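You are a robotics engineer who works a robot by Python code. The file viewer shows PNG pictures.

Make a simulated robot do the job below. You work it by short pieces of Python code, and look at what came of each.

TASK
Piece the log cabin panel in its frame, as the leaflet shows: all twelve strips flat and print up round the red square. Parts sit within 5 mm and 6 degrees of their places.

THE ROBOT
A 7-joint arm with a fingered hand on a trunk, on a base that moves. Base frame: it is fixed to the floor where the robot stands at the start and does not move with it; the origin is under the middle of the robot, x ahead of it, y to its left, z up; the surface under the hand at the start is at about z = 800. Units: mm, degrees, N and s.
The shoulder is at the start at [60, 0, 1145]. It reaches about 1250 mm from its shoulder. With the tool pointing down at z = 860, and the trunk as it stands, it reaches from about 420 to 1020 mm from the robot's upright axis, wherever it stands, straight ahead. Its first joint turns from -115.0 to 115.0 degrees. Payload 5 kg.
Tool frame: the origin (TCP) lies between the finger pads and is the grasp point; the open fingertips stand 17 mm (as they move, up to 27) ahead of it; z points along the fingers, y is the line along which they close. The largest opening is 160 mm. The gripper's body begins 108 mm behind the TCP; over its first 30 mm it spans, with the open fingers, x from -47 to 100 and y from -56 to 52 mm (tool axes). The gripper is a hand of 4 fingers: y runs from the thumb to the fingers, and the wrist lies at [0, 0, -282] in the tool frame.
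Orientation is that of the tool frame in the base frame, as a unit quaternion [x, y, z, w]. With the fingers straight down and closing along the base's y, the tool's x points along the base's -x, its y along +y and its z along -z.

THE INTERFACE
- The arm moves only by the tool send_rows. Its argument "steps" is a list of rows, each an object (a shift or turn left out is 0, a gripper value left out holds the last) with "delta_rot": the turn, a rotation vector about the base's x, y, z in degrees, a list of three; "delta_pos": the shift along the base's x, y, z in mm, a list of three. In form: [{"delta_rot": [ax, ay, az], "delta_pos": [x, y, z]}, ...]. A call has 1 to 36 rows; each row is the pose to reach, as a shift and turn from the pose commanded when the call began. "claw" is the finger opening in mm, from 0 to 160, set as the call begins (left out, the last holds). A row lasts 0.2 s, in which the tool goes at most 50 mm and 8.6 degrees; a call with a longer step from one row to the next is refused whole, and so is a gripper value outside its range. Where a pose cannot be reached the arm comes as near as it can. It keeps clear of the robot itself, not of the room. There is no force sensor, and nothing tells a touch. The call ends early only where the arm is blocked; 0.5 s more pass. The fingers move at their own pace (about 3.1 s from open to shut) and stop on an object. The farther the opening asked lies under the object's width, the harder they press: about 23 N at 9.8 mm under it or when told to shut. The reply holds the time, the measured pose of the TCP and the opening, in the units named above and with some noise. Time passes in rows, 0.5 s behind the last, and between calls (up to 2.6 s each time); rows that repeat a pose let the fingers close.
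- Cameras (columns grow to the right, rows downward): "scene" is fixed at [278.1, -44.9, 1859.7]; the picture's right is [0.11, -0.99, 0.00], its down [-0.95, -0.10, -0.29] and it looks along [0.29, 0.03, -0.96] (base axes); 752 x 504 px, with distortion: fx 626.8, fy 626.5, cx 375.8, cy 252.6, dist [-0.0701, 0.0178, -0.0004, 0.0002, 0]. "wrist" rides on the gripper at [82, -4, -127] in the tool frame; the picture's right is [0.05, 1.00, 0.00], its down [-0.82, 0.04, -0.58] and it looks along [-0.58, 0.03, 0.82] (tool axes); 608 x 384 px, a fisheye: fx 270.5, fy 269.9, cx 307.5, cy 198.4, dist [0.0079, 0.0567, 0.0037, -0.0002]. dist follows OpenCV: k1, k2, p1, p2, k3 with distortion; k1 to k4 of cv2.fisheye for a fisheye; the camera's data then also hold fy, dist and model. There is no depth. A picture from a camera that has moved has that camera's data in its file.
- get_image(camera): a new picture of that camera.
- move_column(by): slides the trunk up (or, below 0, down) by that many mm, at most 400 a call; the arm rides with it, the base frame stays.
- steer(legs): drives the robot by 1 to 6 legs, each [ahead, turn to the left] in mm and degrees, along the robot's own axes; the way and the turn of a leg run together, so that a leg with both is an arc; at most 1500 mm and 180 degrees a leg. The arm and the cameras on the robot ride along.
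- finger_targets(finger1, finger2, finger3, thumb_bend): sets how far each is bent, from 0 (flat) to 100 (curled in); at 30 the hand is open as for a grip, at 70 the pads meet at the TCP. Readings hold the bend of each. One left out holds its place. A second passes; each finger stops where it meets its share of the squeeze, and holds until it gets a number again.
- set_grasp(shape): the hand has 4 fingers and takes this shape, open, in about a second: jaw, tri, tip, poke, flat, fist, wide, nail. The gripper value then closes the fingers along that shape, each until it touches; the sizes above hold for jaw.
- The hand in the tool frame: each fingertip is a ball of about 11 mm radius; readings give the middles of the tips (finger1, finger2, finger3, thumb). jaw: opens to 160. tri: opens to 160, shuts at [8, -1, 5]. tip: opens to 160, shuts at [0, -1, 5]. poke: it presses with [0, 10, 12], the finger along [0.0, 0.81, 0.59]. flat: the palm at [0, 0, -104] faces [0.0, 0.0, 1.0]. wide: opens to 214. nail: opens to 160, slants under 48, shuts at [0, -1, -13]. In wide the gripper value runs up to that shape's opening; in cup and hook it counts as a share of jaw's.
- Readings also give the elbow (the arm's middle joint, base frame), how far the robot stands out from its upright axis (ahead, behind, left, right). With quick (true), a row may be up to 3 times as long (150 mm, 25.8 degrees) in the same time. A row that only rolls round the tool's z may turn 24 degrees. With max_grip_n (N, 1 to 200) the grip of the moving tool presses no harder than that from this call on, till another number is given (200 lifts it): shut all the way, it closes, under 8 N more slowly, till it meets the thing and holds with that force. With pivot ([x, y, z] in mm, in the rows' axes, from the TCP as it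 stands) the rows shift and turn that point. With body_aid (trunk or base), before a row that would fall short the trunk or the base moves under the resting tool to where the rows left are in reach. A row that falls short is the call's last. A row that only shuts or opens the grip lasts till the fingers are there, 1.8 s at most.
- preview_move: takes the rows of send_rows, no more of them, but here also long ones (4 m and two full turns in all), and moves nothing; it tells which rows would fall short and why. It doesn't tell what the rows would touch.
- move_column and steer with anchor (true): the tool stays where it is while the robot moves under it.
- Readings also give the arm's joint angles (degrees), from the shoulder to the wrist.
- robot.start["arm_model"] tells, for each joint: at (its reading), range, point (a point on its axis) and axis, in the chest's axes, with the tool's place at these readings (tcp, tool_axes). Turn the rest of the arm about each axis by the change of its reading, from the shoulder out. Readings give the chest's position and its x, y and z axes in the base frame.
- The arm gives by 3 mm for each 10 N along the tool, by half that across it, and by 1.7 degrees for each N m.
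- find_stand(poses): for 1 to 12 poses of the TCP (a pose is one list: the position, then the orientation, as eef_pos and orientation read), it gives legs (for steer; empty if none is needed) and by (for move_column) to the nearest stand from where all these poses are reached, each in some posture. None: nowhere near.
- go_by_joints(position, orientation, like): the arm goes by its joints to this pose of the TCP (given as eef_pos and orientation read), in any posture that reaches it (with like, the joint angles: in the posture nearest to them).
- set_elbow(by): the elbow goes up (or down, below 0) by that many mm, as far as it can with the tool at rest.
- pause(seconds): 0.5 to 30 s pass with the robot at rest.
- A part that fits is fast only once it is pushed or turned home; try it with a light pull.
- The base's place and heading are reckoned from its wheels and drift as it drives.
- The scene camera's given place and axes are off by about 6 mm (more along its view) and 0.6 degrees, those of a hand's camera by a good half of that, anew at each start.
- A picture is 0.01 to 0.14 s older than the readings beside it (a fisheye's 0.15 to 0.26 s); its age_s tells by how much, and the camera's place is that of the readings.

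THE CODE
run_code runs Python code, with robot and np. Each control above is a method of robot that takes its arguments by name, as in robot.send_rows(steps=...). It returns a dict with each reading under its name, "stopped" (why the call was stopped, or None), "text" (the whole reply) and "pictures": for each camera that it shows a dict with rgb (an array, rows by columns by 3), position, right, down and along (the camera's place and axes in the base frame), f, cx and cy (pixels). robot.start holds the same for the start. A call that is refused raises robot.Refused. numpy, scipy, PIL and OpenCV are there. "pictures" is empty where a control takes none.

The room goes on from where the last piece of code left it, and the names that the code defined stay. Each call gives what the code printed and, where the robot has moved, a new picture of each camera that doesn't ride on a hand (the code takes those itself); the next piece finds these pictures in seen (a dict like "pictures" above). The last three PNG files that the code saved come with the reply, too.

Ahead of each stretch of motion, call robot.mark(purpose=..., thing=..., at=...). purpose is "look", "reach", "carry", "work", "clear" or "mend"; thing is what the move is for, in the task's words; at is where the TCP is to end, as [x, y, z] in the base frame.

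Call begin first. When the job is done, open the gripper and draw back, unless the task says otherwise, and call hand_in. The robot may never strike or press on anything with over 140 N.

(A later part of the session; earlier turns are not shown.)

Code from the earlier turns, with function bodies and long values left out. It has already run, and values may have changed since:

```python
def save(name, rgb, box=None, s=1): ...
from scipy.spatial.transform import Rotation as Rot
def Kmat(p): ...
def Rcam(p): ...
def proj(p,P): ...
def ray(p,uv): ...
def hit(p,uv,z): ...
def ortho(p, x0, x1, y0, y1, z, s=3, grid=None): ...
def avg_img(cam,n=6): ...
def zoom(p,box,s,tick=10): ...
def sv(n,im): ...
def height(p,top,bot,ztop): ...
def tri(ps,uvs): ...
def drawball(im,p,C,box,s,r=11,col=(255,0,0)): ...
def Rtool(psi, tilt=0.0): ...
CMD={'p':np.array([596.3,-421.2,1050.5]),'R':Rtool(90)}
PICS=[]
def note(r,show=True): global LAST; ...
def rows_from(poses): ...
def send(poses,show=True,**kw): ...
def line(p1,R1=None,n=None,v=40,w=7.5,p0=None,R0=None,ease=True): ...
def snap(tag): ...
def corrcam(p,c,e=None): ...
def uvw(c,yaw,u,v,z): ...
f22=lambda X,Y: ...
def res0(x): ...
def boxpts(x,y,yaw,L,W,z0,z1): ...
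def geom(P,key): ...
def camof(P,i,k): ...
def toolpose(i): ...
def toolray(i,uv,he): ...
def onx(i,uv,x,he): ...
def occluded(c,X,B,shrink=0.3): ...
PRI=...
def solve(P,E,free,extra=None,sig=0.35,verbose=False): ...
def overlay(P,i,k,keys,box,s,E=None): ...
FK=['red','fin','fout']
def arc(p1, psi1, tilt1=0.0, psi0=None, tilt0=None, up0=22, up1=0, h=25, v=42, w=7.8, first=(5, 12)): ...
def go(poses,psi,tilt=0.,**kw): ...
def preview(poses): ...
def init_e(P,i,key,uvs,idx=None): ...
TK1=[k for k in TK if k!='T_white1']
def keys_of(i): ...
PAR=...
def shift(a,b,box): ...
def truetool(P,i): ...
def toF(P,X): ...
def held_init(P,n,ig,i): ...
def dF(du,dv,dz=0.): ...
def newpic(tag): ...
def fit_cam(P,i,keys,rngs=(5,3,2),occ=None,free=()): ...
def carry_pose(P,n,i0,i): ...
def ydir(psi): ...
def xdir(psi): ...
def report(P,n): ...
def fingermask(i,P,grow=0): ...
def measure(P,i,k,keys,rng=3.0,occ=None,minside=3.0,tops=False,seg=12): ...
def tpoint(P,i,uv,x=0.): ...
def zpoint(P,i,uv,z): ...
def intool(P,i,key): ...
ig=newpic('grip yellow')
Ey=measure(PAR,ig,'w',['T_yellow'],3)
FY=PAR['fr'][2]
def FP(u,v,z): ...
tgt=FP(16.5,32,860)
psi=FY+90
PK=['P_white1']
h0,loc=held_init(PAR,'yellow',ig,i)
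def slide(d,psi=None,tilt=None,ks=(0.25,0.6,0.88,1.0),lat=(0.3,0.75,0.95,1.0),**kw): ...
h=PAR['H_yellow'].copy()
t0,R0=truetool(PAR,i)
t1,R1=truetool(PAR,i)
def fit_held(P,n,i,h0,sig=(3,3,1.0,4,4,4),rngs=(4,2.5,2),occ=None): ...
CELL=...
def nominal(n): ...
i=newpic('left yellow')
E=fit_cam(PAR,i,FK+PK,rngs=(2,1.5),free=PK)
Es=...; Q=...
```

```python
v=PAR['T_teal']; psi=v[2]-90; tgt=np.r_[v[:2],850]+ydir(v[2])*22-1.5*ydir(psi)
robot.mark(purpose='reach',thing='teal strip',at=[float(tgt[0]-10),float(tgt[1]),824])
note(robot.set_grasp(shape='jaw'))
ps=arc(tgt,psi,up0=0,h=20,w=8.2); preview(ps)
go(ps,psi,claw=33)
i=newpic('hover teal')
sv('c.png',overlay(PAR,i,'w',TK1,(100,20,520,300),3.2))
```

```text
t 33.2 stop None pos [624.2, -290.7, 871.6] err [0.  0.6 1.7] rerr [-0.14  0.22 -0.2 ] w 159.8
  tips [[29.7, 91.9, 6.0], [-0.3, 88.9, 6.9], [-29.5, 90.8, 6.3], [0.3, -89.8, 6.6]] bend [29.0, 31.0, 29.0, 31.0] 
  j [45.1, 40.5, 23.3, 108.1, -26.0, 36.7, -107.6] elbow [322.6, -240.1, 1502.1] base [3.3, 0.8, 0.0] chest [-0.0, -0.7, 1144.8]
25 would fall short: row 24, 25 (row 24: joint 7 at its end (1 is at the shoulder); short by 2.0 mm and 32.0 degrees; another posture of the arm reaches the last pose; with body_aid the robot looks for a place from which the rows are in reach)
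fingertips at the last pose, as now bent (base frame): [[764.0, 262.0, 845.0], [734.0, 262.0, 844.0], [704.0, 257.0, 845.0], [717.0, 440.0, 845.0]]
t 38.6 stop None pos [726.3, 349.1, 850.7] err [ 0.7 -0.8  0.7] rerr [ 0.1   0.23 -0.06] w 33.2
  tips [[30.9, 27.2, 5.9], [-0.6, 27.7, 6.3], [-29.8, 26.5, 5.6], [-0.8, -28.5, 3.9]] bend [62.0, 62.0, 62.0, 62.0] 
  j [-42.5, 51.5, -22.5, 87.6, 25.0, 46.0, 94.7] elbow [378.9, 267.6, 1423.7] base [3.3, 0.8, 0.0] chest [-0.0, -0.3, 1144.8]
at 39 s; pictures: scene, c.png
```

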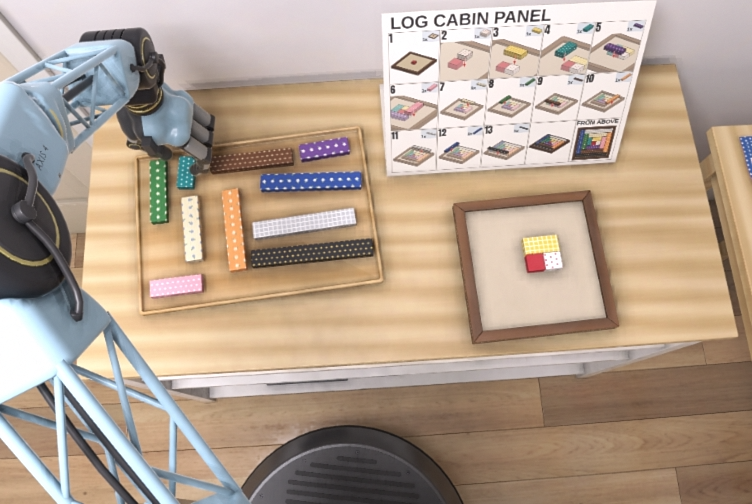

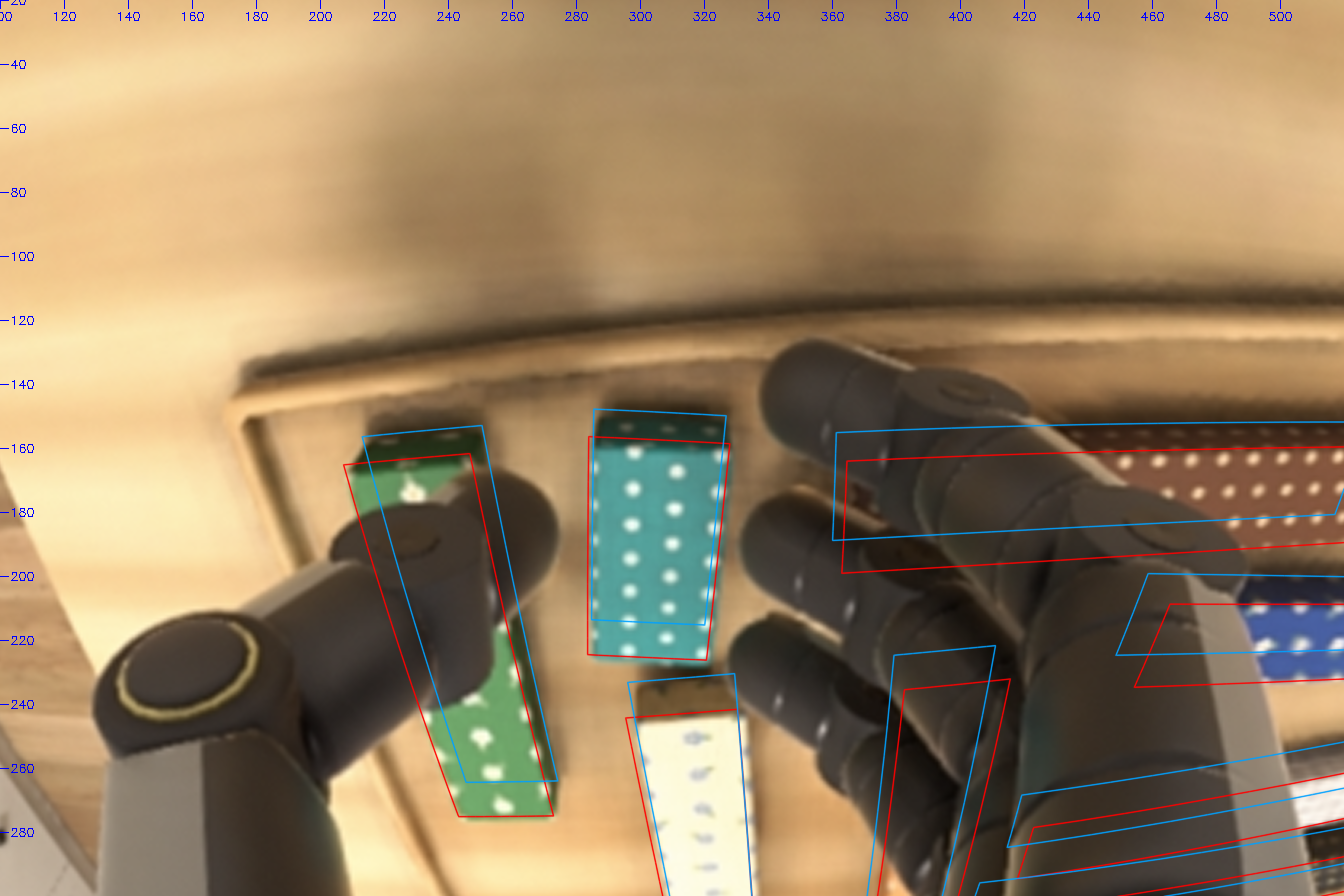

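```python
def refine_tray(i,names,sig=(.8,.8,1.),rngs=(4,2.5)):
    fit_cam(PAR,i,TK1,rngs=rngs); fr=['T_'+n for n in names]; old={k:PAR[k].copy() for k in fr}
    for k in fr: PRI[k]=(PAR[k].copy(),np.array(sig))
    E=fit_cam(PAR,i,TK1,rngs=(2,1.5),free=fr)
    for k in fr: PRI.pop(k); print(k,old[k],PAR[k],'in tool',intool(PAR,i,k)[:,:2].ravel())
    return E
E=refine_tray(i,['teal','green','brown','cream'])
print('pads',zpoint(PAR,i,(274.5,187),5),zpoint(PAR,i,(331.3,192),5),zpoint(PAR,i,(337.3,143),5),zpoint(PAR,i,(327.3,227),5))
t,R=truetool(PAR,i)
print('rim inner',(hit(camof(PAR,i,'w'),[(300,133),(340,130.5),(400,127)],PAR['ztray'][0]+4)-t)@R)
sv('c.png',overlay(PAR,i,'w',TK1,(180,110,440,290),5,E))
```

```text
pic 16 e [ 0.11 -0.18  0.33  1.98  0.85 -0.76] n 161 tool-cmd [1.12 1.91 0.48]
pic 16 e [ 0.04 -0.03  0.11  0.81  0.67 -0.09] n 158 tool-cmd [0.33 1.58 0.92]
T_teal [703.81 346.33   5.33] [702.6  345.99   5.64] in tool [  6.   -11.43 -53.34 -11.09 -53.17  18.18   6.17  17.84]
T_green [663.13 389.84  12.48] [661.88 390.12  12.71] in tool [  -2.69  -66.54 -121.18  -51.15 -117.41  -22.12    1.08  -37.51]
T_brown [736.87 232.92 102.69] [736.38 232.14 102.96] in tool [-24.95  47.7   -5.03 195.92  23.98 192.02   4.06  43.8 ]
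T_cream [598.61 316.79  14.89] [597.78 315.5   14.56] in tool [ -74.17   -0.01 -192.1    19.19 -187.39   48.08  -69.46   28.88]
pads [  0.13 -15.73   5.  ] [-1.64 18.46  5.  ] [30.47 18.6   5.  ] [-29.6   18.74   5.  ]
rim inner [[21.39 -2.21 40.5 ]
 [24.87 24.44 40.4 ]
 [31.31 65.66 40.25]]
at 39 s; pictures: c.png
```

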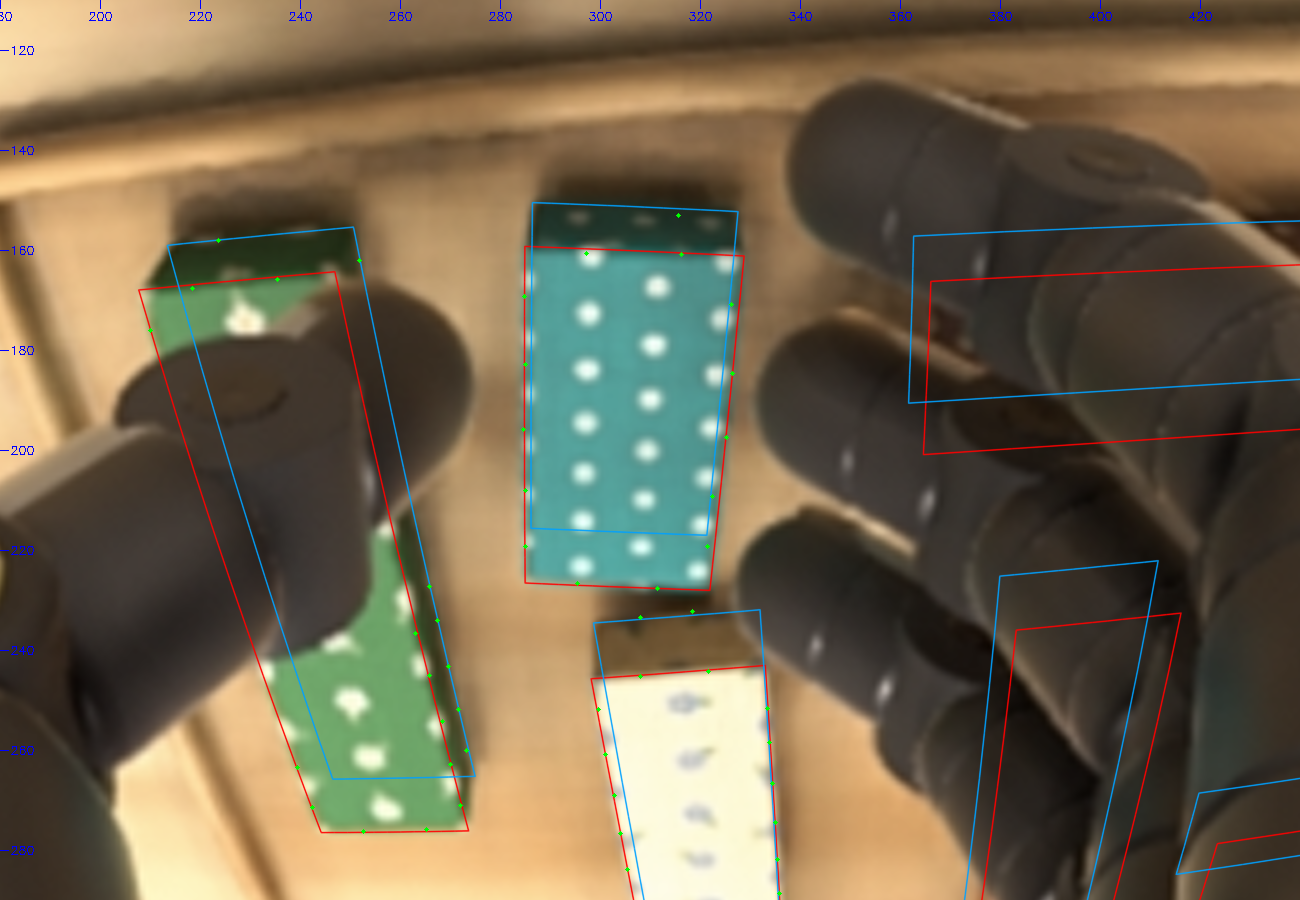

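```python
psi=CMD['psi']+0.3; R1=Rtool(psi); p0=CMD['p'].copy(); X=xdir(psi); Y=ydir(psi)
def at(dx,dy,z): return np.r_[(p0+dx*X+dy*Y)[:2],z]
go([(at(-1.5,2,845),R1),(at(-4,3.0,836),R1),(at(-9,3.0,828),R1),(at(-14,3.0,823.2),R1)],psi)
i=newpic('down teal'); E=refine_tray(i,['teal','green','brown'],sig=(2,2,2))
print(truetool(PAR,i)[0])
sv('c.png',overlay(PAR,i,'w',TK1,(180,110,440,290),5,E))
```

```text
t 39.9 stop None pos [716.3, 344.9, 829.6] err [ 4.4 -0.6  6.4] rerr [-0.07 -0.92 -0.24] w 33.2
  tips [[30.2, 25.3, 5.1], [-0.6, 27.7, 6.3], [-29.8, 26.5, 5.6], [-0.8, -28.5, 3.9]] bend [63.0, 62.0, 62.0, 62.0] 
  j [-42.8, 51.9, -22.0, 90.5, 25.5, 41.9, 94.0] elbow [377.7, 269.8, 1422.4] base [3.4, 0.8, 0.0] chest [-0.4, -0.7, 1144.9]
pic 17 e [-0.17 -0.27  0.19  1.49  0.92 -0.38] n 149 tool-cmd [3.11 1.76 5.15]
pic 17 e [-0.18 -0.14  0.1   1.03  1.28  0.22] n 149 tool-cmd [2.97 2.04 5.56]
T_teal [702.6  345.99   5.64] [702.65 346.47   6.15] in tool [ 17.03 -15.1  -42.3  -14.28 -41.9   14.99  17.43  14.17]
T_green [661.88 390.12  12.71] [661.74 391.22  13.57] in tool [   8.06  -71.45 -110.19  -54.4  -106.01  -25.43   12.23  -42.48]
T_brown [736.38 232.14 102.96] [735.51 231.4  104.29] in tool [-16.54  45.98   6.67 193.72  35.58 189.18  12.37  41.44]
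[714.91 347.55 828.76]
at 40 s; pictures: scene, c.png
```

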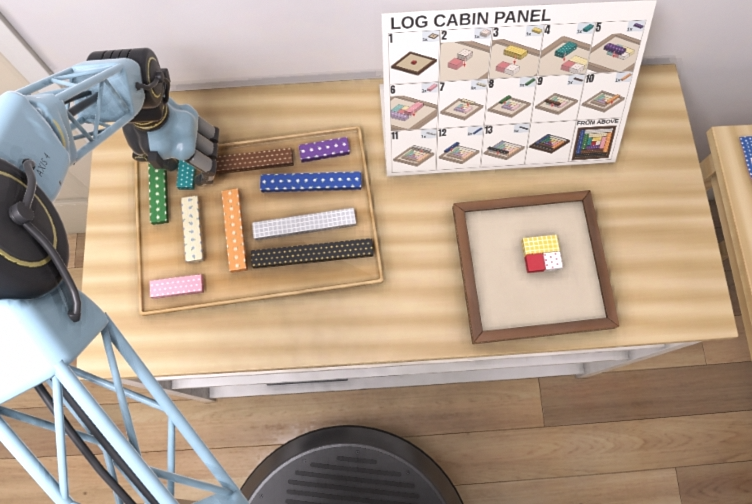

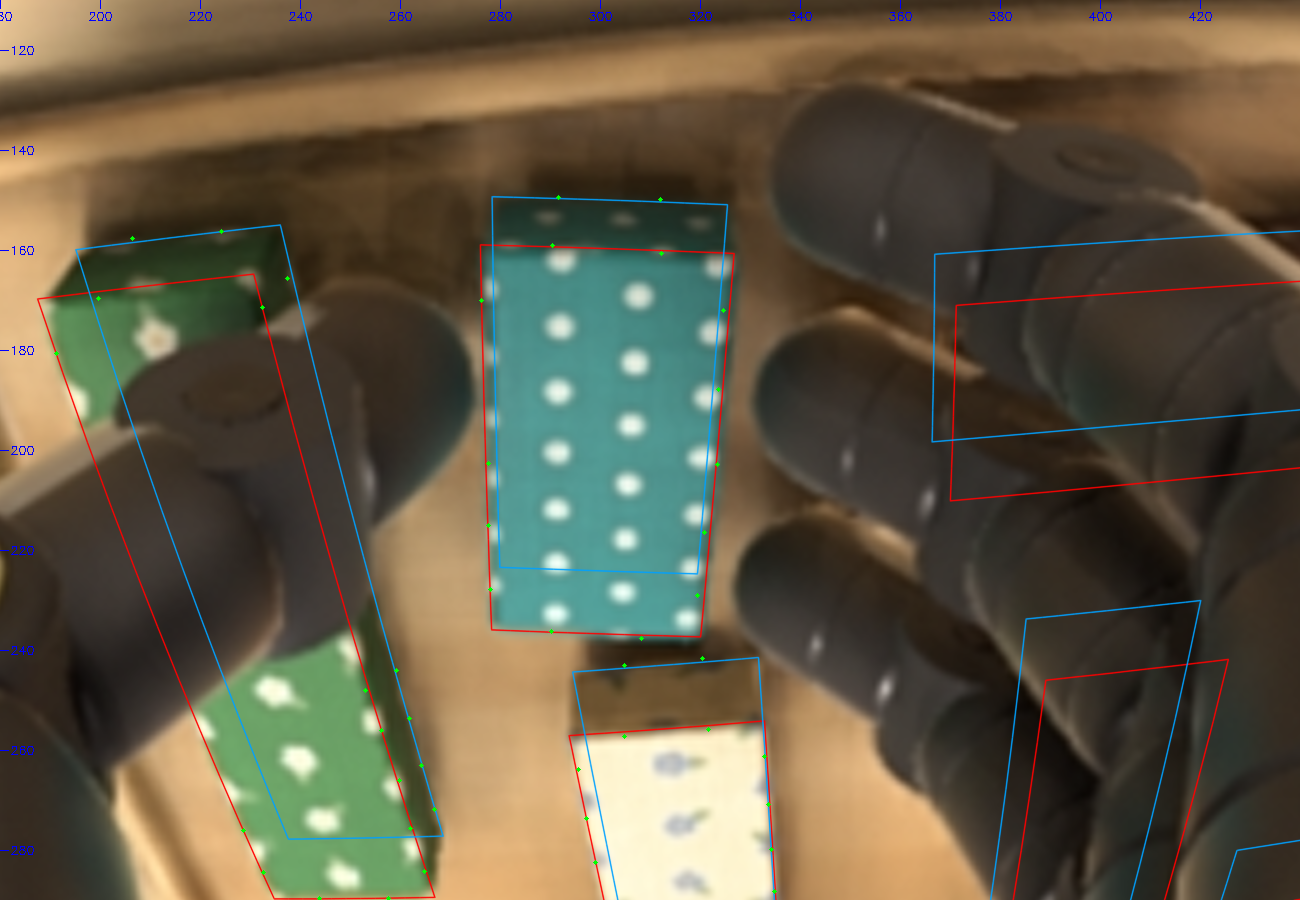

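```python
go([(at(-16.5,3.6,827.5),R1),(at(-20,3.8,826.5),R1),(at(-21,3.8,823.2),R1)],psi)
i=newpic('down teal 2'); E=refine_tray(i,['teal','green','brown'],sig=(2,2,2))
print(truetool(PAR,i)[0],intool(PAR,i,'T_teal')[:,2])
sv('c.png',overlay(PAR,i,'w',TK1,(180,110,440,290),5,E))
```

```text
t 40.8 stop None pos [705.7, 345.0, 824.0] err [0.7 1.  0.8] rerr [ 0.23  0.01 -0.24] w 32.9
  tips [[29.6, 26.8, 7.1], [-0.6, 27.7, 6.3], [-29.8, 26.5, 5.6], [-0.8, -28.5, 3.9]] bend [62.0, 62.0, 62.0, 62.0] 
  j [-42.7, 51.6, -21.5, 91.5, 25.9, 41.8, 93.7] elbow [379.3, 270.5, 1420.9] base [3.3, 0.8, 0.0] chest [-0.1, -0.4, 1144.8]
pic 18 e [-0.04 -0.1   0.15  0.07  1.96  0.14] n 156 tool-cmd [0.14 3.26 1.38]
pic 18 e [-0.05 -0.06  0.23  0.13  1.8   0.24] n 145 tool-cmd [0.27 3.22 1.42]
T_teal [702.65 346.47   6.15] [703.13 346.76   5.08] in tool [ 27.48 -14.25 -31.86 -14.4  -31.93  14.87  27.41  15.02]
T_green [661.74 391.22  13.57] [661.54 393.34  14.79] in tool [  17.08  -74.22 -100.74  -54.37  -95.88  -25.51   21.94  -45.35]
T_brown [735.51 231.4  104.29] [734.75 231.01 105.01] in tool [ -8.4   47.25  17.   194.63  45.85 189.66  20.44  42.28]
[705.32 347.25 824.62] [4.44 4.51 4.37 4.3 ]
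at 41 s; pictures: scene, c.png
```

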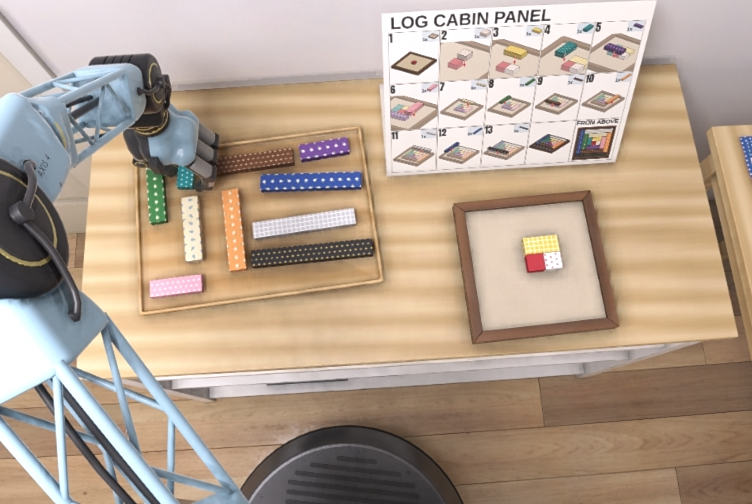

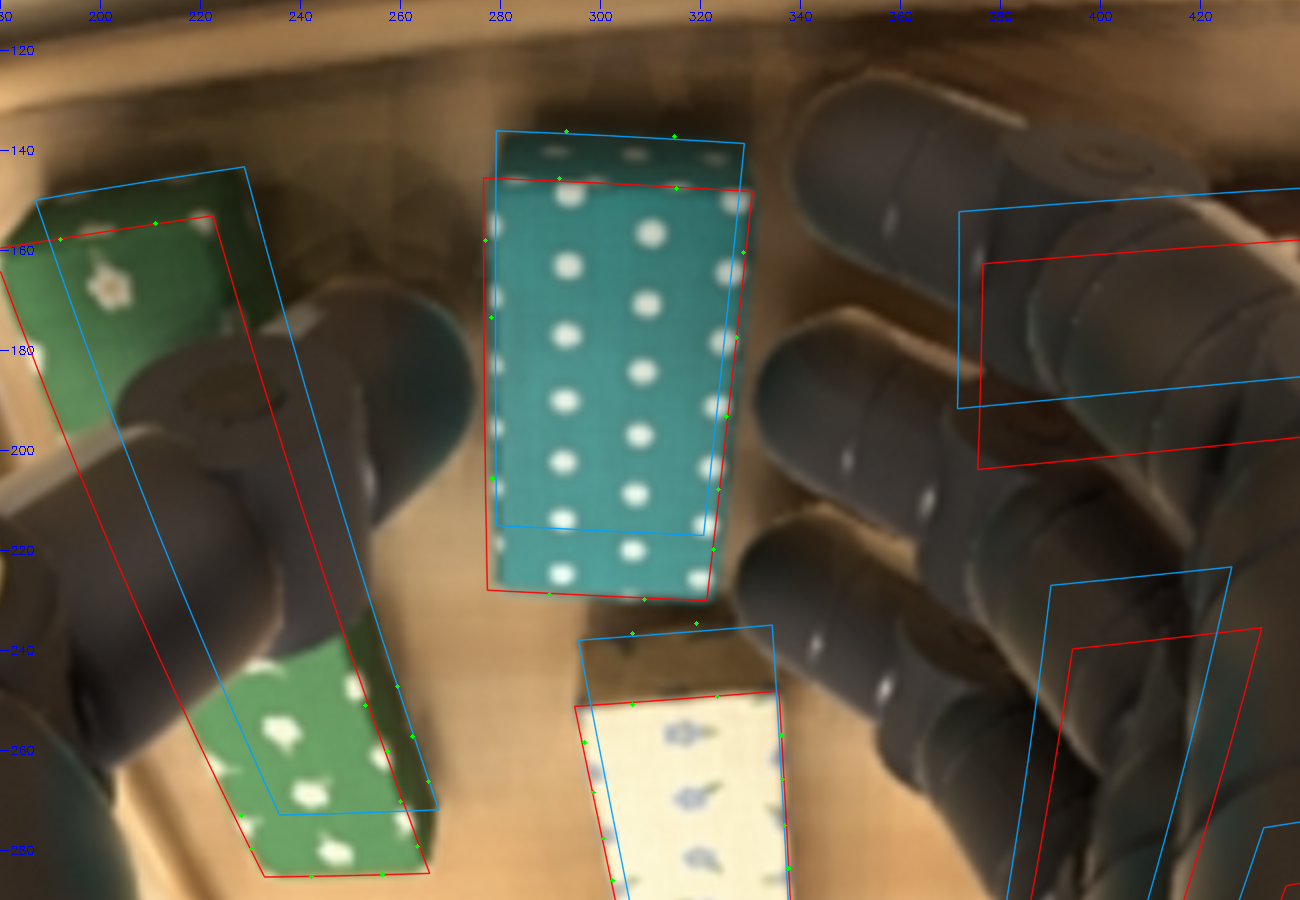

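```python
def grip(n,claw=21):
    go([(CMD['p'],CMD['R'])],CMD['psi'],CMD['tilt'],claw=claw)
    ig=newpic('grip '+n); k='T_'+n; fit_cam(PAR,ig,[q for q in TK1 if q!=k] or [k],occ=[k],rngs=(4,2))
    for rng in(4,2):
        Ey=measure(PAR,ig,'w',[k],rng,occ=TK1); Q,_=solve(PAR,Ey,[k]); PAR[k]=Q[k]
    print('gripped, in tool',intool(PAR,ig,k).ravel()); TK1.remove(k); return ig
ig=grip('teal')
def held_loc(n,ig):
    tg,Rg=truetool(PAR,ig); v=PAR['T_'+n]; return Rg.T@(np.array([v[0],v[1],PAR['ztray'][0]+PAR['dim'][2]/2])-tg)
loc=held_loc('teal',ig); print(loc)
psi=FY-90; tilt=-16
tgt=FP(-34,15,PAR['frd'][3]+28)-Rtool(psi,tilt).apply(loc)
ps=arc(tgt,psi,tilt,h=22); preview(ps)
robot.mark(purpose='carry',thing='teal strip',at=[float(tgt[0]),float(tgt[1]),float(tgt[2]-13)])
go(ps,psi,tilt)
def look_held(n,tag,ig=None,sig=None,box=(150,40,460,270),s=4.4,rngs=None):
    i=newpic(tag); key='H_'+n
    f=(lambda: held_init(PAR,n,ig,i)[0]) if ig is not None else None
    if f is None:
        t0,R0=truetool(PAR,HLAST[0]); hv=HLAST[1]
        def f():
            t,R=truetool(PAR,i); return np.r_[t+R@R0.T@(hv[:3]-t0),Rot.from_matrix(R@R0.T@Rot.from_euler('ZYX',hv[3:],degrees=True).as_matrix()).as_euler('ZYX',degrees=True)]
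    PAR[key]=f(); E=fit_cam(PAR,i,FK+PK,occ=[key])
    E+=fit_held(PAR,n,i,f(),sig=sig or ((2,2,1,3,3,3) if ig is not None else (.6,.6,.6,1,1,1)),rngs=rngs or ((3,2,1.5) if ig is not None else (1.5,1.5)))
    HLAST[:]=[i,PAR[key].copy()]
    B=toF(PAR,geom(PAR,key)); print('bottom corners uvz',B[4:].ravel())
    sv('a.png',overlay(PAR,i,'w',FK+PK+[key],box,s,E)); return i
HLAST=[None,None]
i=look_held('teal','hover place teal',ig)
```

```text
t 41.9 stop None pos [705.6, 345.1, 823.8] err [0.6 1.1 0.6] rerr [ 0.22  0.13 -0.13] w 25.6
  tips [[30.3, 23.5, 7.1], [-0.4, 23.0, 6.3], [-29.4, 24.0, 5.6], [0.3, -25.2, 4.1]] bend [64.0, 63.0, 63.0, 64.0] 
  j [-42.6, 51.7, -21.5, 91.5, 25.9, 41.8, 93.6] elbow [375.8, 271.5, 1423.8] base [3.3, 0.8, 0.0] chest [-0.1, -0.4, 1144.8]
pic 19 e [-0.   -0.12  0.29  0.03  1.47 -1.45] n 135 tool-cmd [-0.14  2.93 -0.37]
gripped, in tool [ 27.6  -13.33   2.58 -31.73 -12.75   2.79 -31.45  16.52   2.64  27.89  15.94   2.43]
[-1.9   1.63  9.55]
19 every row is in reach
fingertips at the last pose, as now bent (base frame): [[638.0, -257.0, 856.0], [608.0, -264.0, 858.0], [579.0, -270.0, 858.0], [599.0, -217.0, 846.0]]
t 46.2 stop None pos [603.3, -240.3, 857.9] err [0.1 0.1 1.6] rerr [0.14 0.2  0.2 ] w 25.4
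  tips [[30.2, 23.3, 6.1], [-0.4, 23.0, 6.3], [-29.4, 24.0, 5.6], [0.3, -25.2, 4.1]] bend [64.0, 63.0, 63.0, 64.0] 
  j [-6.0, 38.6, -28.4, 120.4, 10.9, 17.3, 52.1] elbow [402.4, 15.3, 1509.9] base [3.3, 0.8, 0.0] chest [-0.0, -0.3, 1144.8]
pic 20 e [-0.32  0.01  0.07  0.48  1.49 -0.53] n 57 tool-cmd [0.89 2.28 1.07]
held teal frame uvz [-35.94  16.45  28.78] yaw rel 0.31 pitch/roll [ -1.55 -14.87] sd [0.43 0.33 0.67 0.38 0.71 1.81] in tool [-1.79  1.74  9.83] 10
bottom corners uvz [-48.47  46.33  19.13 -48.15 -12.99  17.52 -19.85 -13.04  25.03 -20.18  46.28  26.64]
at 46 s; pictures: scene, a.png
```

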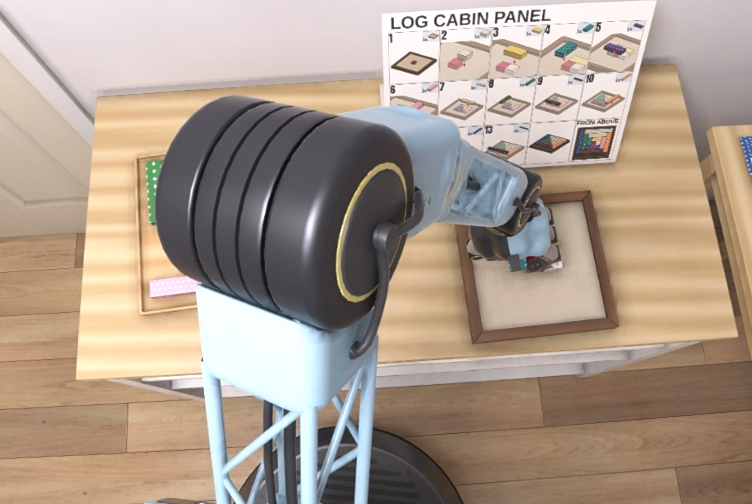

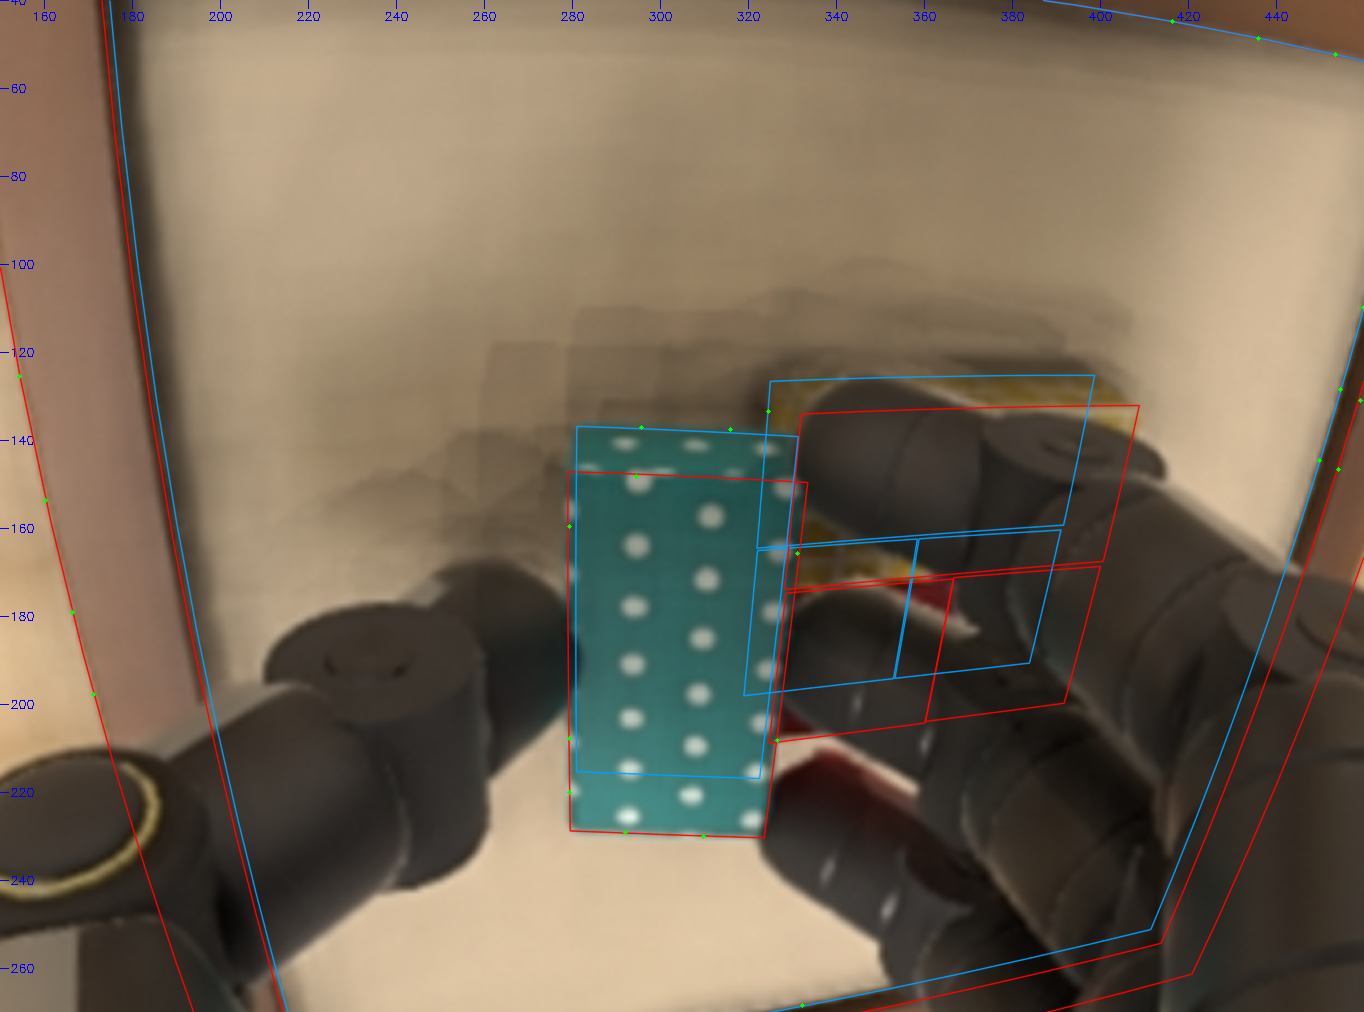

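```python
_geom=geom
PAR['frx']=np.array([0.,0.]); PAR['redw']=np.array([29.2]); PRI['frx']=(np.zeros(2),np.array([3,1.]))
def geom(P,key):
    if key=='fin':
        B=_geom(P,key); h=P['frd'][1]+P['frx'][1]; B[4:]=boxpts(*P['fr'],2*h,2*h,P['frd'][3],P['frd'][0])[4:]; return B
    if key=='fout':
        B=_geom(P,key); B[:4,2]+=P['frx'][0]; return B
    if key=='red':
        c=uvw(P['fr'][:2],P['fr'][2],P['red'][0],P['red'][1],0); z=P['frd'][3]; W=P['redw'][0]
        return boxpts(c[0],c[1],P['fr'][2]+P['red'][2],W,W,z,z+P['redh'][0])
    return _geom(P,key)
P2=dict(PAR); use={0:[],1:[],2:[],6:[],7:['P_white1'],8:['P_white1'],9:['P_white1'],13:['P_white1'],14:PK,15:PK,20:PK+['H_teal']}
PRI['frd']=(PAR['frd'].copy(),np.array([5,5,5,.05]))
for it in range(2):
    E=[]
    for j,oc in use.items(): E+=measure(P2,j,'w',FK,2,occ=oc)
    P2,SD=solve(P2,E,['he','fr','frd','frx','redw','redh','red']+['e%d'%j for j in use],verbose=True)
for k in SD: print(k,PAR[k],P2[k],SD[k])
sv('a.png',overlay(P2,20,'w',FK+PK,(0,0,608,384),2.4,E))
sv('b.png',np.hstack([zoom(PICS[13]['w'],(120,60,200,180),7),zoom(PICS[20]['w'],(130,60,210,180),7)]))
```

```text
[((0, 'w'), 73, 0.27), ((1, 'w'), 66, 0.21), ((2, 'w'), 46, 0.16), ((6, 'w'), 74, 0.24), ((7, 'w'), 64, 0.19), ((8, 'w'), 64, 0.22), ((9, 'w'), 78, 0.19), ((13, 'w'), 66, 0.16), ((14, 'w'), 65, 0.18), ((15, 'w'), 78, 0.16), ((20, 'w'), 56, 0.17)]
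[((0, 'w'), 75, 0.23), ((1, 'w'), 61, 0.18), ((2, 'w'), 46, 0.15), ((6, 'w'), 74, 0.24), ((7, 'w'), 64, 0.19), ((8, 'w'), 64, 0.21), ((9, 'w'), 78, 0.18), ((13, 'w'), 66, 0.16), ((14, 'w'), 67, 0.17), ((15, 'w'), 82, 0.16), ((20, 'w'), 55, 0.16)]
he [-0.32  0.09  0.17  3.9  -2.32 -5.94] [-0.26  0.12  0.08  2.79 -2.62 -5.86] [0.06 0.09 0.11 0.32 0.31 0.48]
fr [ 594.46 -281.26   11.83] [ 593.8  -281.74   11.75] [0.28 0.29 0.13]
frd [824.77 105.73 123.2  819.52] [825.69 105.81 123.16 819.52] [0.27 0.18 0.22 0.05]
frx [0. 0.] [-0.88 -0.06] [0.15 0.2 ]
redw [29.2] [29.04] [0.12]
redh [14.27] [14.42] [0.32]
red [ 0.11 -0.1  -0.03] [ 0.02 -0.09 -0.05] [0.1  0.09 0.22]
e0 [-0.08  0.02 -0.02  0.02  0.04  0.13] [-0.14 -0.08 -0.02 -0.38  0.29  0.1 ] [0.08 0.09 0.07 0.5  0.5  0.46]
e1 [ 0.08  0.2   0.03 -0.17 -0.09 -0.27] [-0.    0.1   0.08 -0.31  0.07  0.08] [0.09 0.08 0.08 0.44 0.48 0.35]
e2 [ 0.15  0.05 -0.   -0.03  0.3   0.94] [ 0.11  0.03 -0.05 -0.16 -0.36  1.08] [0.08 0.1  0.09 0.56 0.53 0.46]
e6 [-0.18 -0.14 -0.03  0.12  0.04 -0.87] [-0.2  -0.16 -0.07  0.65 -0.15 -0.58] [0.08 0.08 0.08 0.37 0.35 0.22]
e7 [ 0.08 -0.07  0.04 -1.01  0.77 -0.33] [ 0.04 -0.05  0.03 -0.59  0.3  -0.02] [0.07 0.08 0.09 0.34 0.35 0.23]
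e8 [ 0.08 -0.09 -0.22  0.06 -0.03 -0.01] [ 0.   -0.09 -0.32  0.48 -0.65  0.37] [0.07 0.08 0.09 0.34 0.35 0.23]
e9 [ 0.15  0.01  0.07 -0.9  -0.04 -0.4 ] [ 0.14  0.02  0.05 -0.47 -0.34 -0.09] [0.08 0.08 0.08 0.35 0.36 0.22]
e13 [-0.12 -0.08 -0.02  1.34  0.14 -2.09] [-0.14 -0.11 -0.07  0.46  0.6  -1.78] [0.09 0.07 0.09 0.36 0.38 0.22]
e14 [-0.09 -0.06  0.36  0.53 -1.26  0.77] [-0.09 -0.14  0.34 -0.07 -0.64  1.14] [0.09 0.07 0.1  0.36 0.37 0.23]
e15 [-0.15  0.18  0.04  0.5   0.12 -0.41] [-0.18  0.11 -0.02 -0.07  0.53 -0.09] [0.09 0.08 0.08 0.38 0.38 0.22]
e20 [-0.32  0.01  0.07  0.48  1.49 -0.53] [-0.2  -0.06  0.06  0.45  0.34 -0.24] [0.1  0.07 0.07 0.45 0.46 0.31]
at 46 s; pictures: a.png, b.png
```

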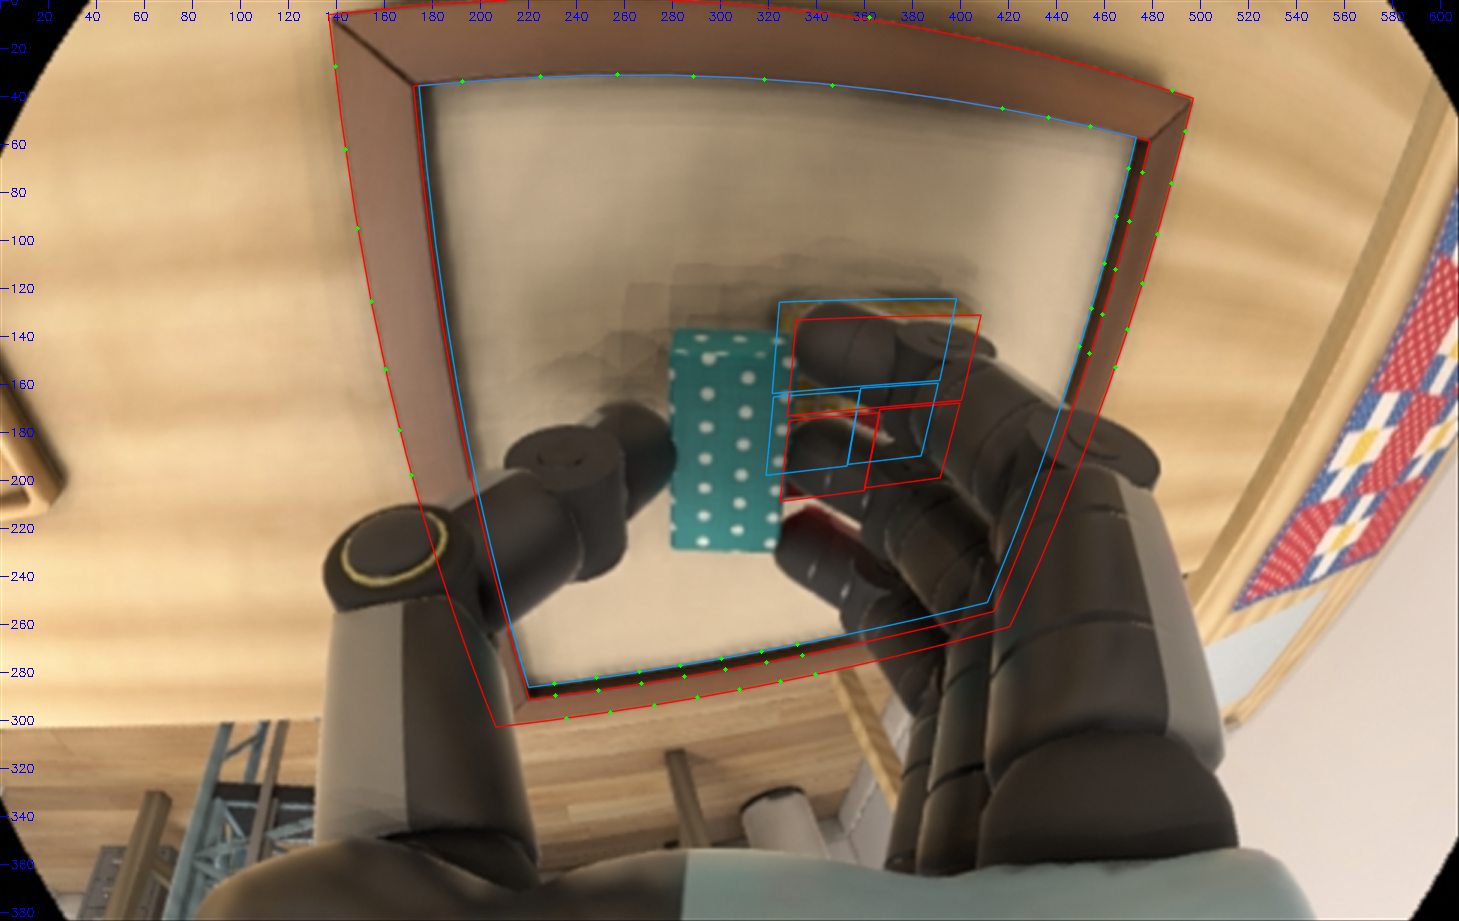

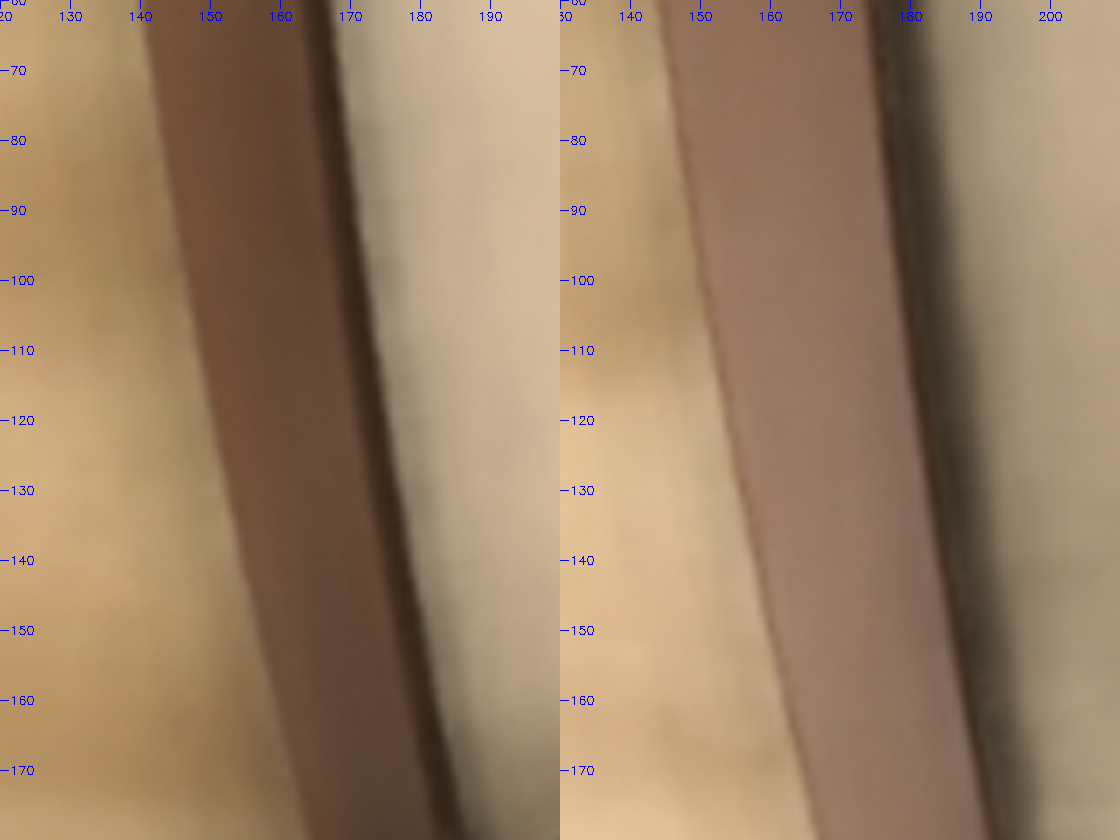

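```python
uvp={k:(toF(PAR,np.r_[PAR[k][:2],0])[0],PAR[k][2]-PAR['fr'][2]) for k in PK}
dsh=P2['fr'][:2]-PAR['fr'][:2]
PAR.update(P2); FY=PAR['fr'][2]
for k,(uv,a) in uvp.items(): PAR[k]=np.r_[FP(uv[0],uv[1],0)[:2],FY+a]
for k in TK1: PAR[k]=PAR[k]+[dsh[0],dsh[1],0]
E=fit_cam(PAR,0,FK,rngs=(2,)); Es=measure(PAR,0,'s',FK,2)
i=20; E=fit_held(PAR,'teal',i,PAR['H_teal'].copy(),sig=(2,2,.5,3,3,1.5),rngs=(3,2,1.5)); HLAST[:]=[i,PAR['H_teal'].copy()]
c=toF(PAR,PAR['H_teal'][:3])[0]
slide(dF(-32.9-c[0],15-c[1],15.6-c[2]),psi=CMD['psi']-0.4)
i=look_held('teal','low teal',box=(220,90,420,260),s=6)
```

```text
pic 0 e [-0.14 -0.08 -0.02 -0.38  0.29  0.1 ] n 75 tool-cmd [-0.57 -0.08  1.35]
held teal frame uvz [-36.09  16.57  28.74] yaw rel 0.23 pitch/roll [ -1.33 -14.74] sd [0.32 0.24 0.45 0.37 0.62 1.26] in tool [-1.88  0.5  10.06] 9
t 47.2 stop None pos [602.9, -243.6, 845.6] err [0.6 0.3 2.5] rerr [-0.06 -0.03 -0.07] w 25.4
  tips [[30.2, 23.3, 6.1], [-0.4, 23.0, 6.3], [-30.3, 23.3, 6.3], [0.3, -25.2, 4.1]] bend [64.0, 63.0, 64.0, 64.0] 
  j [-5.5, 39.9, -27.9, 120.3, 11.5, 16.0, 52.3] elbow [409.7, 14.3, 1501.3] base [3.3, 0.8, 0.0] chest [-0.2, -0.5, 1144.9]
pic 21 e [-0.08 -0.12  0.08  0.7  -0.1  -0.69] n 54 tool-cmd [-0.2   0.2   3.25]
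held teal frame uvz [-32.69  14.23  17.28] yaw rel -0.31 pitch/roll [ -0.17 -15.17] sd [0.28 0.2  0.44 0.33 0.59 0.9 ] in tool [-1.6   0.21 10.  ] 9
bottom corners uvz [-44.84  44.     6.84 -45.16 -15.34   6.66 -16.91 -15.52  14.32 -16.59  43.82  14.5 ]
at 47 s; pictures: scene, a.png
```

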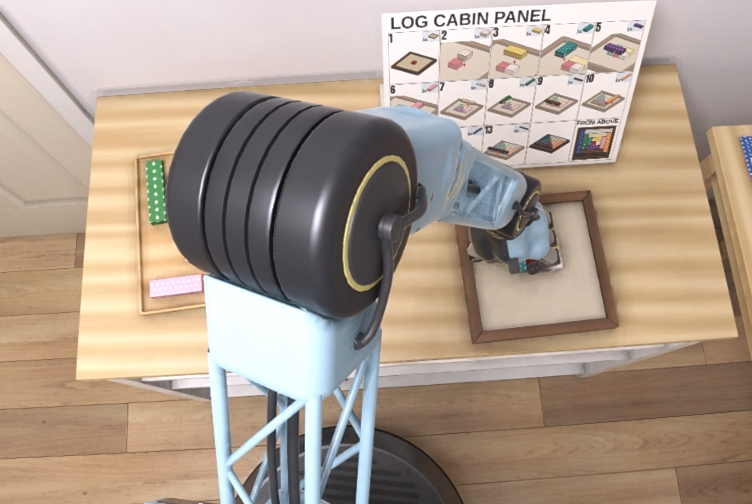

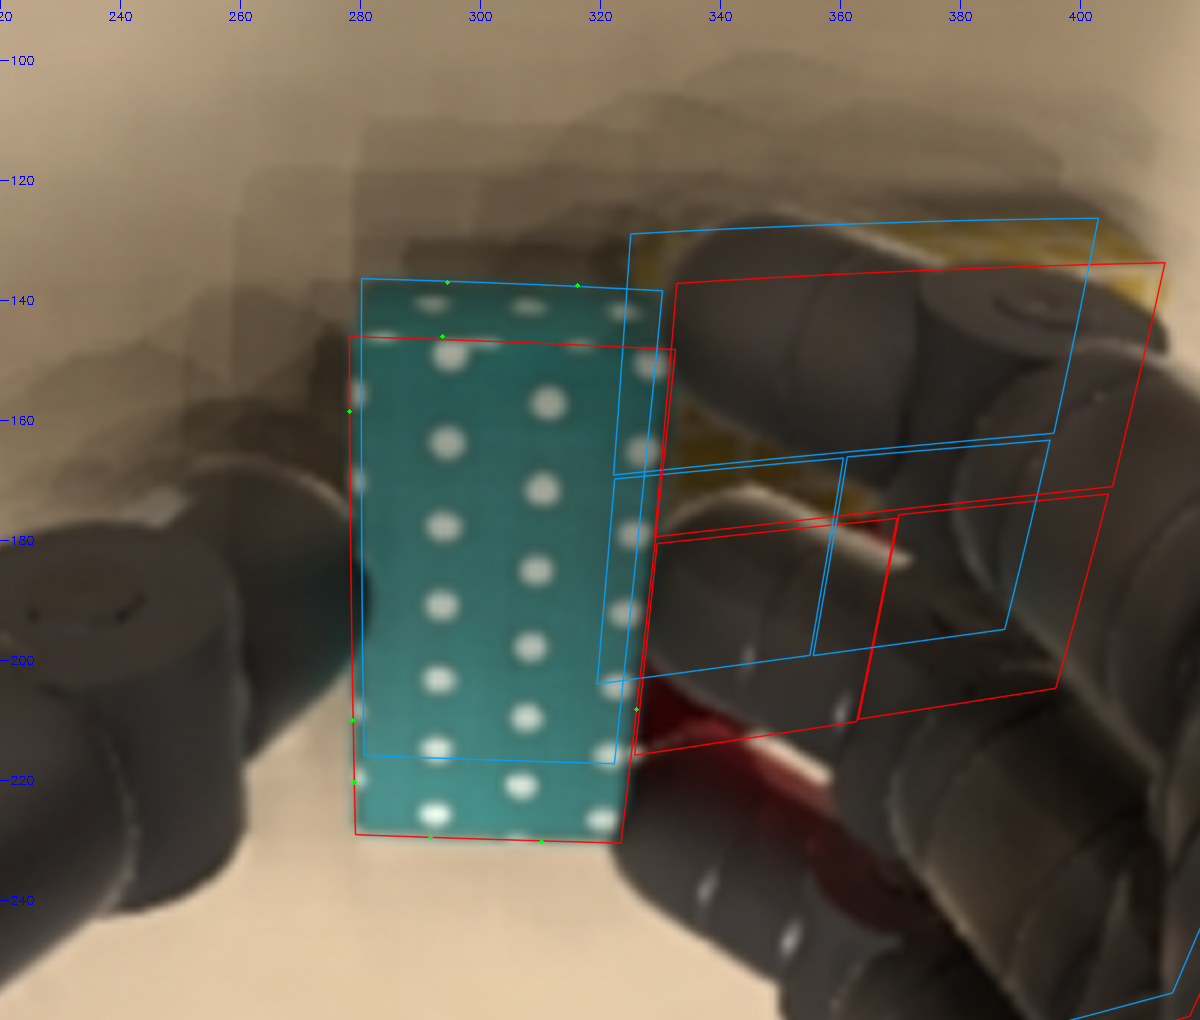

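```python
go([(CMD['p']+dF(0.3,0.8,2.6),Rtool(CMD['psi']+0.25,CMD['tilt']))],CMD['psi']+0.25,CMD['tilt'])
i=look_held('teal','set teal',box=(220,90,420,260),s=6)
robot.mark(purpose='clear',thing='teal strip',at=[float(x) for x in CMD['p']])
go([(CMD['p'],CMD['R'])],CMD['psi'],CMD['tilt'],claw=35)
def look_placed(n,tag,box=(200,70,440,270),s=5,free=None,rngs=(4,2.5,1.5),init=None):
    i=newpic(tag); key='P_'+n
    if key not in PK: PAR[key]=nominal(n) if init is None else init; PK.append(key)
    E=fit_cam(PAR,i,FK,occ=PK)
    fr=[key]+['P_'+q for q in (free or [])]
    for k in fr: PRI[k]=(PAR[k].copy(),np.array([3,3,3.]))
    for rng in rngs:
        E2=measure(PAR,i,'w',fr,rng,occ=['red']+PK); Q,SD=solve(PAR,E2,fr); PAR.update(Q)
    for k in fr: PRI.pop(k); report(PAR,k[2:]); print('   sd',SD[k])
    sv('b.png',overlay(PAR,i,'w',FK+PK,box,s,E+E2)); sv('c.png',zoom(PICS[i]['w'],box,s,20)); return i
i=look_placed('teal','dropped teal')
```

```text
t 47.8 stop None pos [601.9, -244.1, 846.6] err [-1.2 -0.1  0.9] rerr [-0.07  0.08 -0.33] w 25.4
  tips [[30.2, 23.3, 6.1], [-0.4, 23.0, 6.3], [-30.3, 23.3, 6.3], [0.3, -25.2, 4.1]] bend [64.0, 63.0, 64.0, 64.0] 
  j [-5.5, 39.8, -28.0, 120.3, 11.4, 16.3, 52.3] elbow [410.2, 12.2, 1504.3] base [3.3, 0.8, 0.0] chest [-0.1, -0.6, 1144.6]
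pic 22 e [0.09 0.08 0.08 0.44 0.12 0.4 ] n 54 tool-cmd [-1.01  0.36  0.55]
held teal frame uvz [-32.67  14.32  17.16] yaw rel -0.36 pitch/roll [  0.53 -15.2 ] sd [0.28 0.2  0.43 0.33 0.55 0.9 ] in tool [-1.55  0.21 10.03] 10
bottom corners uvz [-44.79  43.97   6.36 -45.16 -15.37   6.9  -16.92 -15.48  14.57 -16.54  43.86  14.03]
t 49.0 stop None pos [602.1, -244.1, 846.8] err [-1.  -0.1  1.1] rerr [-0.07  0.1  -0.22] w 33.0
  tips [[30.2, 28.2, 7.1], [-0.3, 28.6, 7.3], [-30.1, 28.3, 6.1], [0.2, -29.8, 4.1]] bend [61.0, 61.0, 61.0, 62.0] 
  j [-5.5, 39.8, -28.0, 120.3, 11.4, 16.4, 52.2] elbow [407.5, 13.7, 1506.6] base [3.3, 0.8, 0.0] chest [-0.0, -0.6, 1144.8]
pic 23 e [ 0.06 -0.05  0.08  0.39  0.06  0.7 ] n 55 tool-cmd [-1.12  0.49  1.19]
teal uv [-30.94  14.68] yaw -1.22
   sd [0.18 0.19 0.69]
at 49 s; pictures: scene, a.png, b.png, c.png
```

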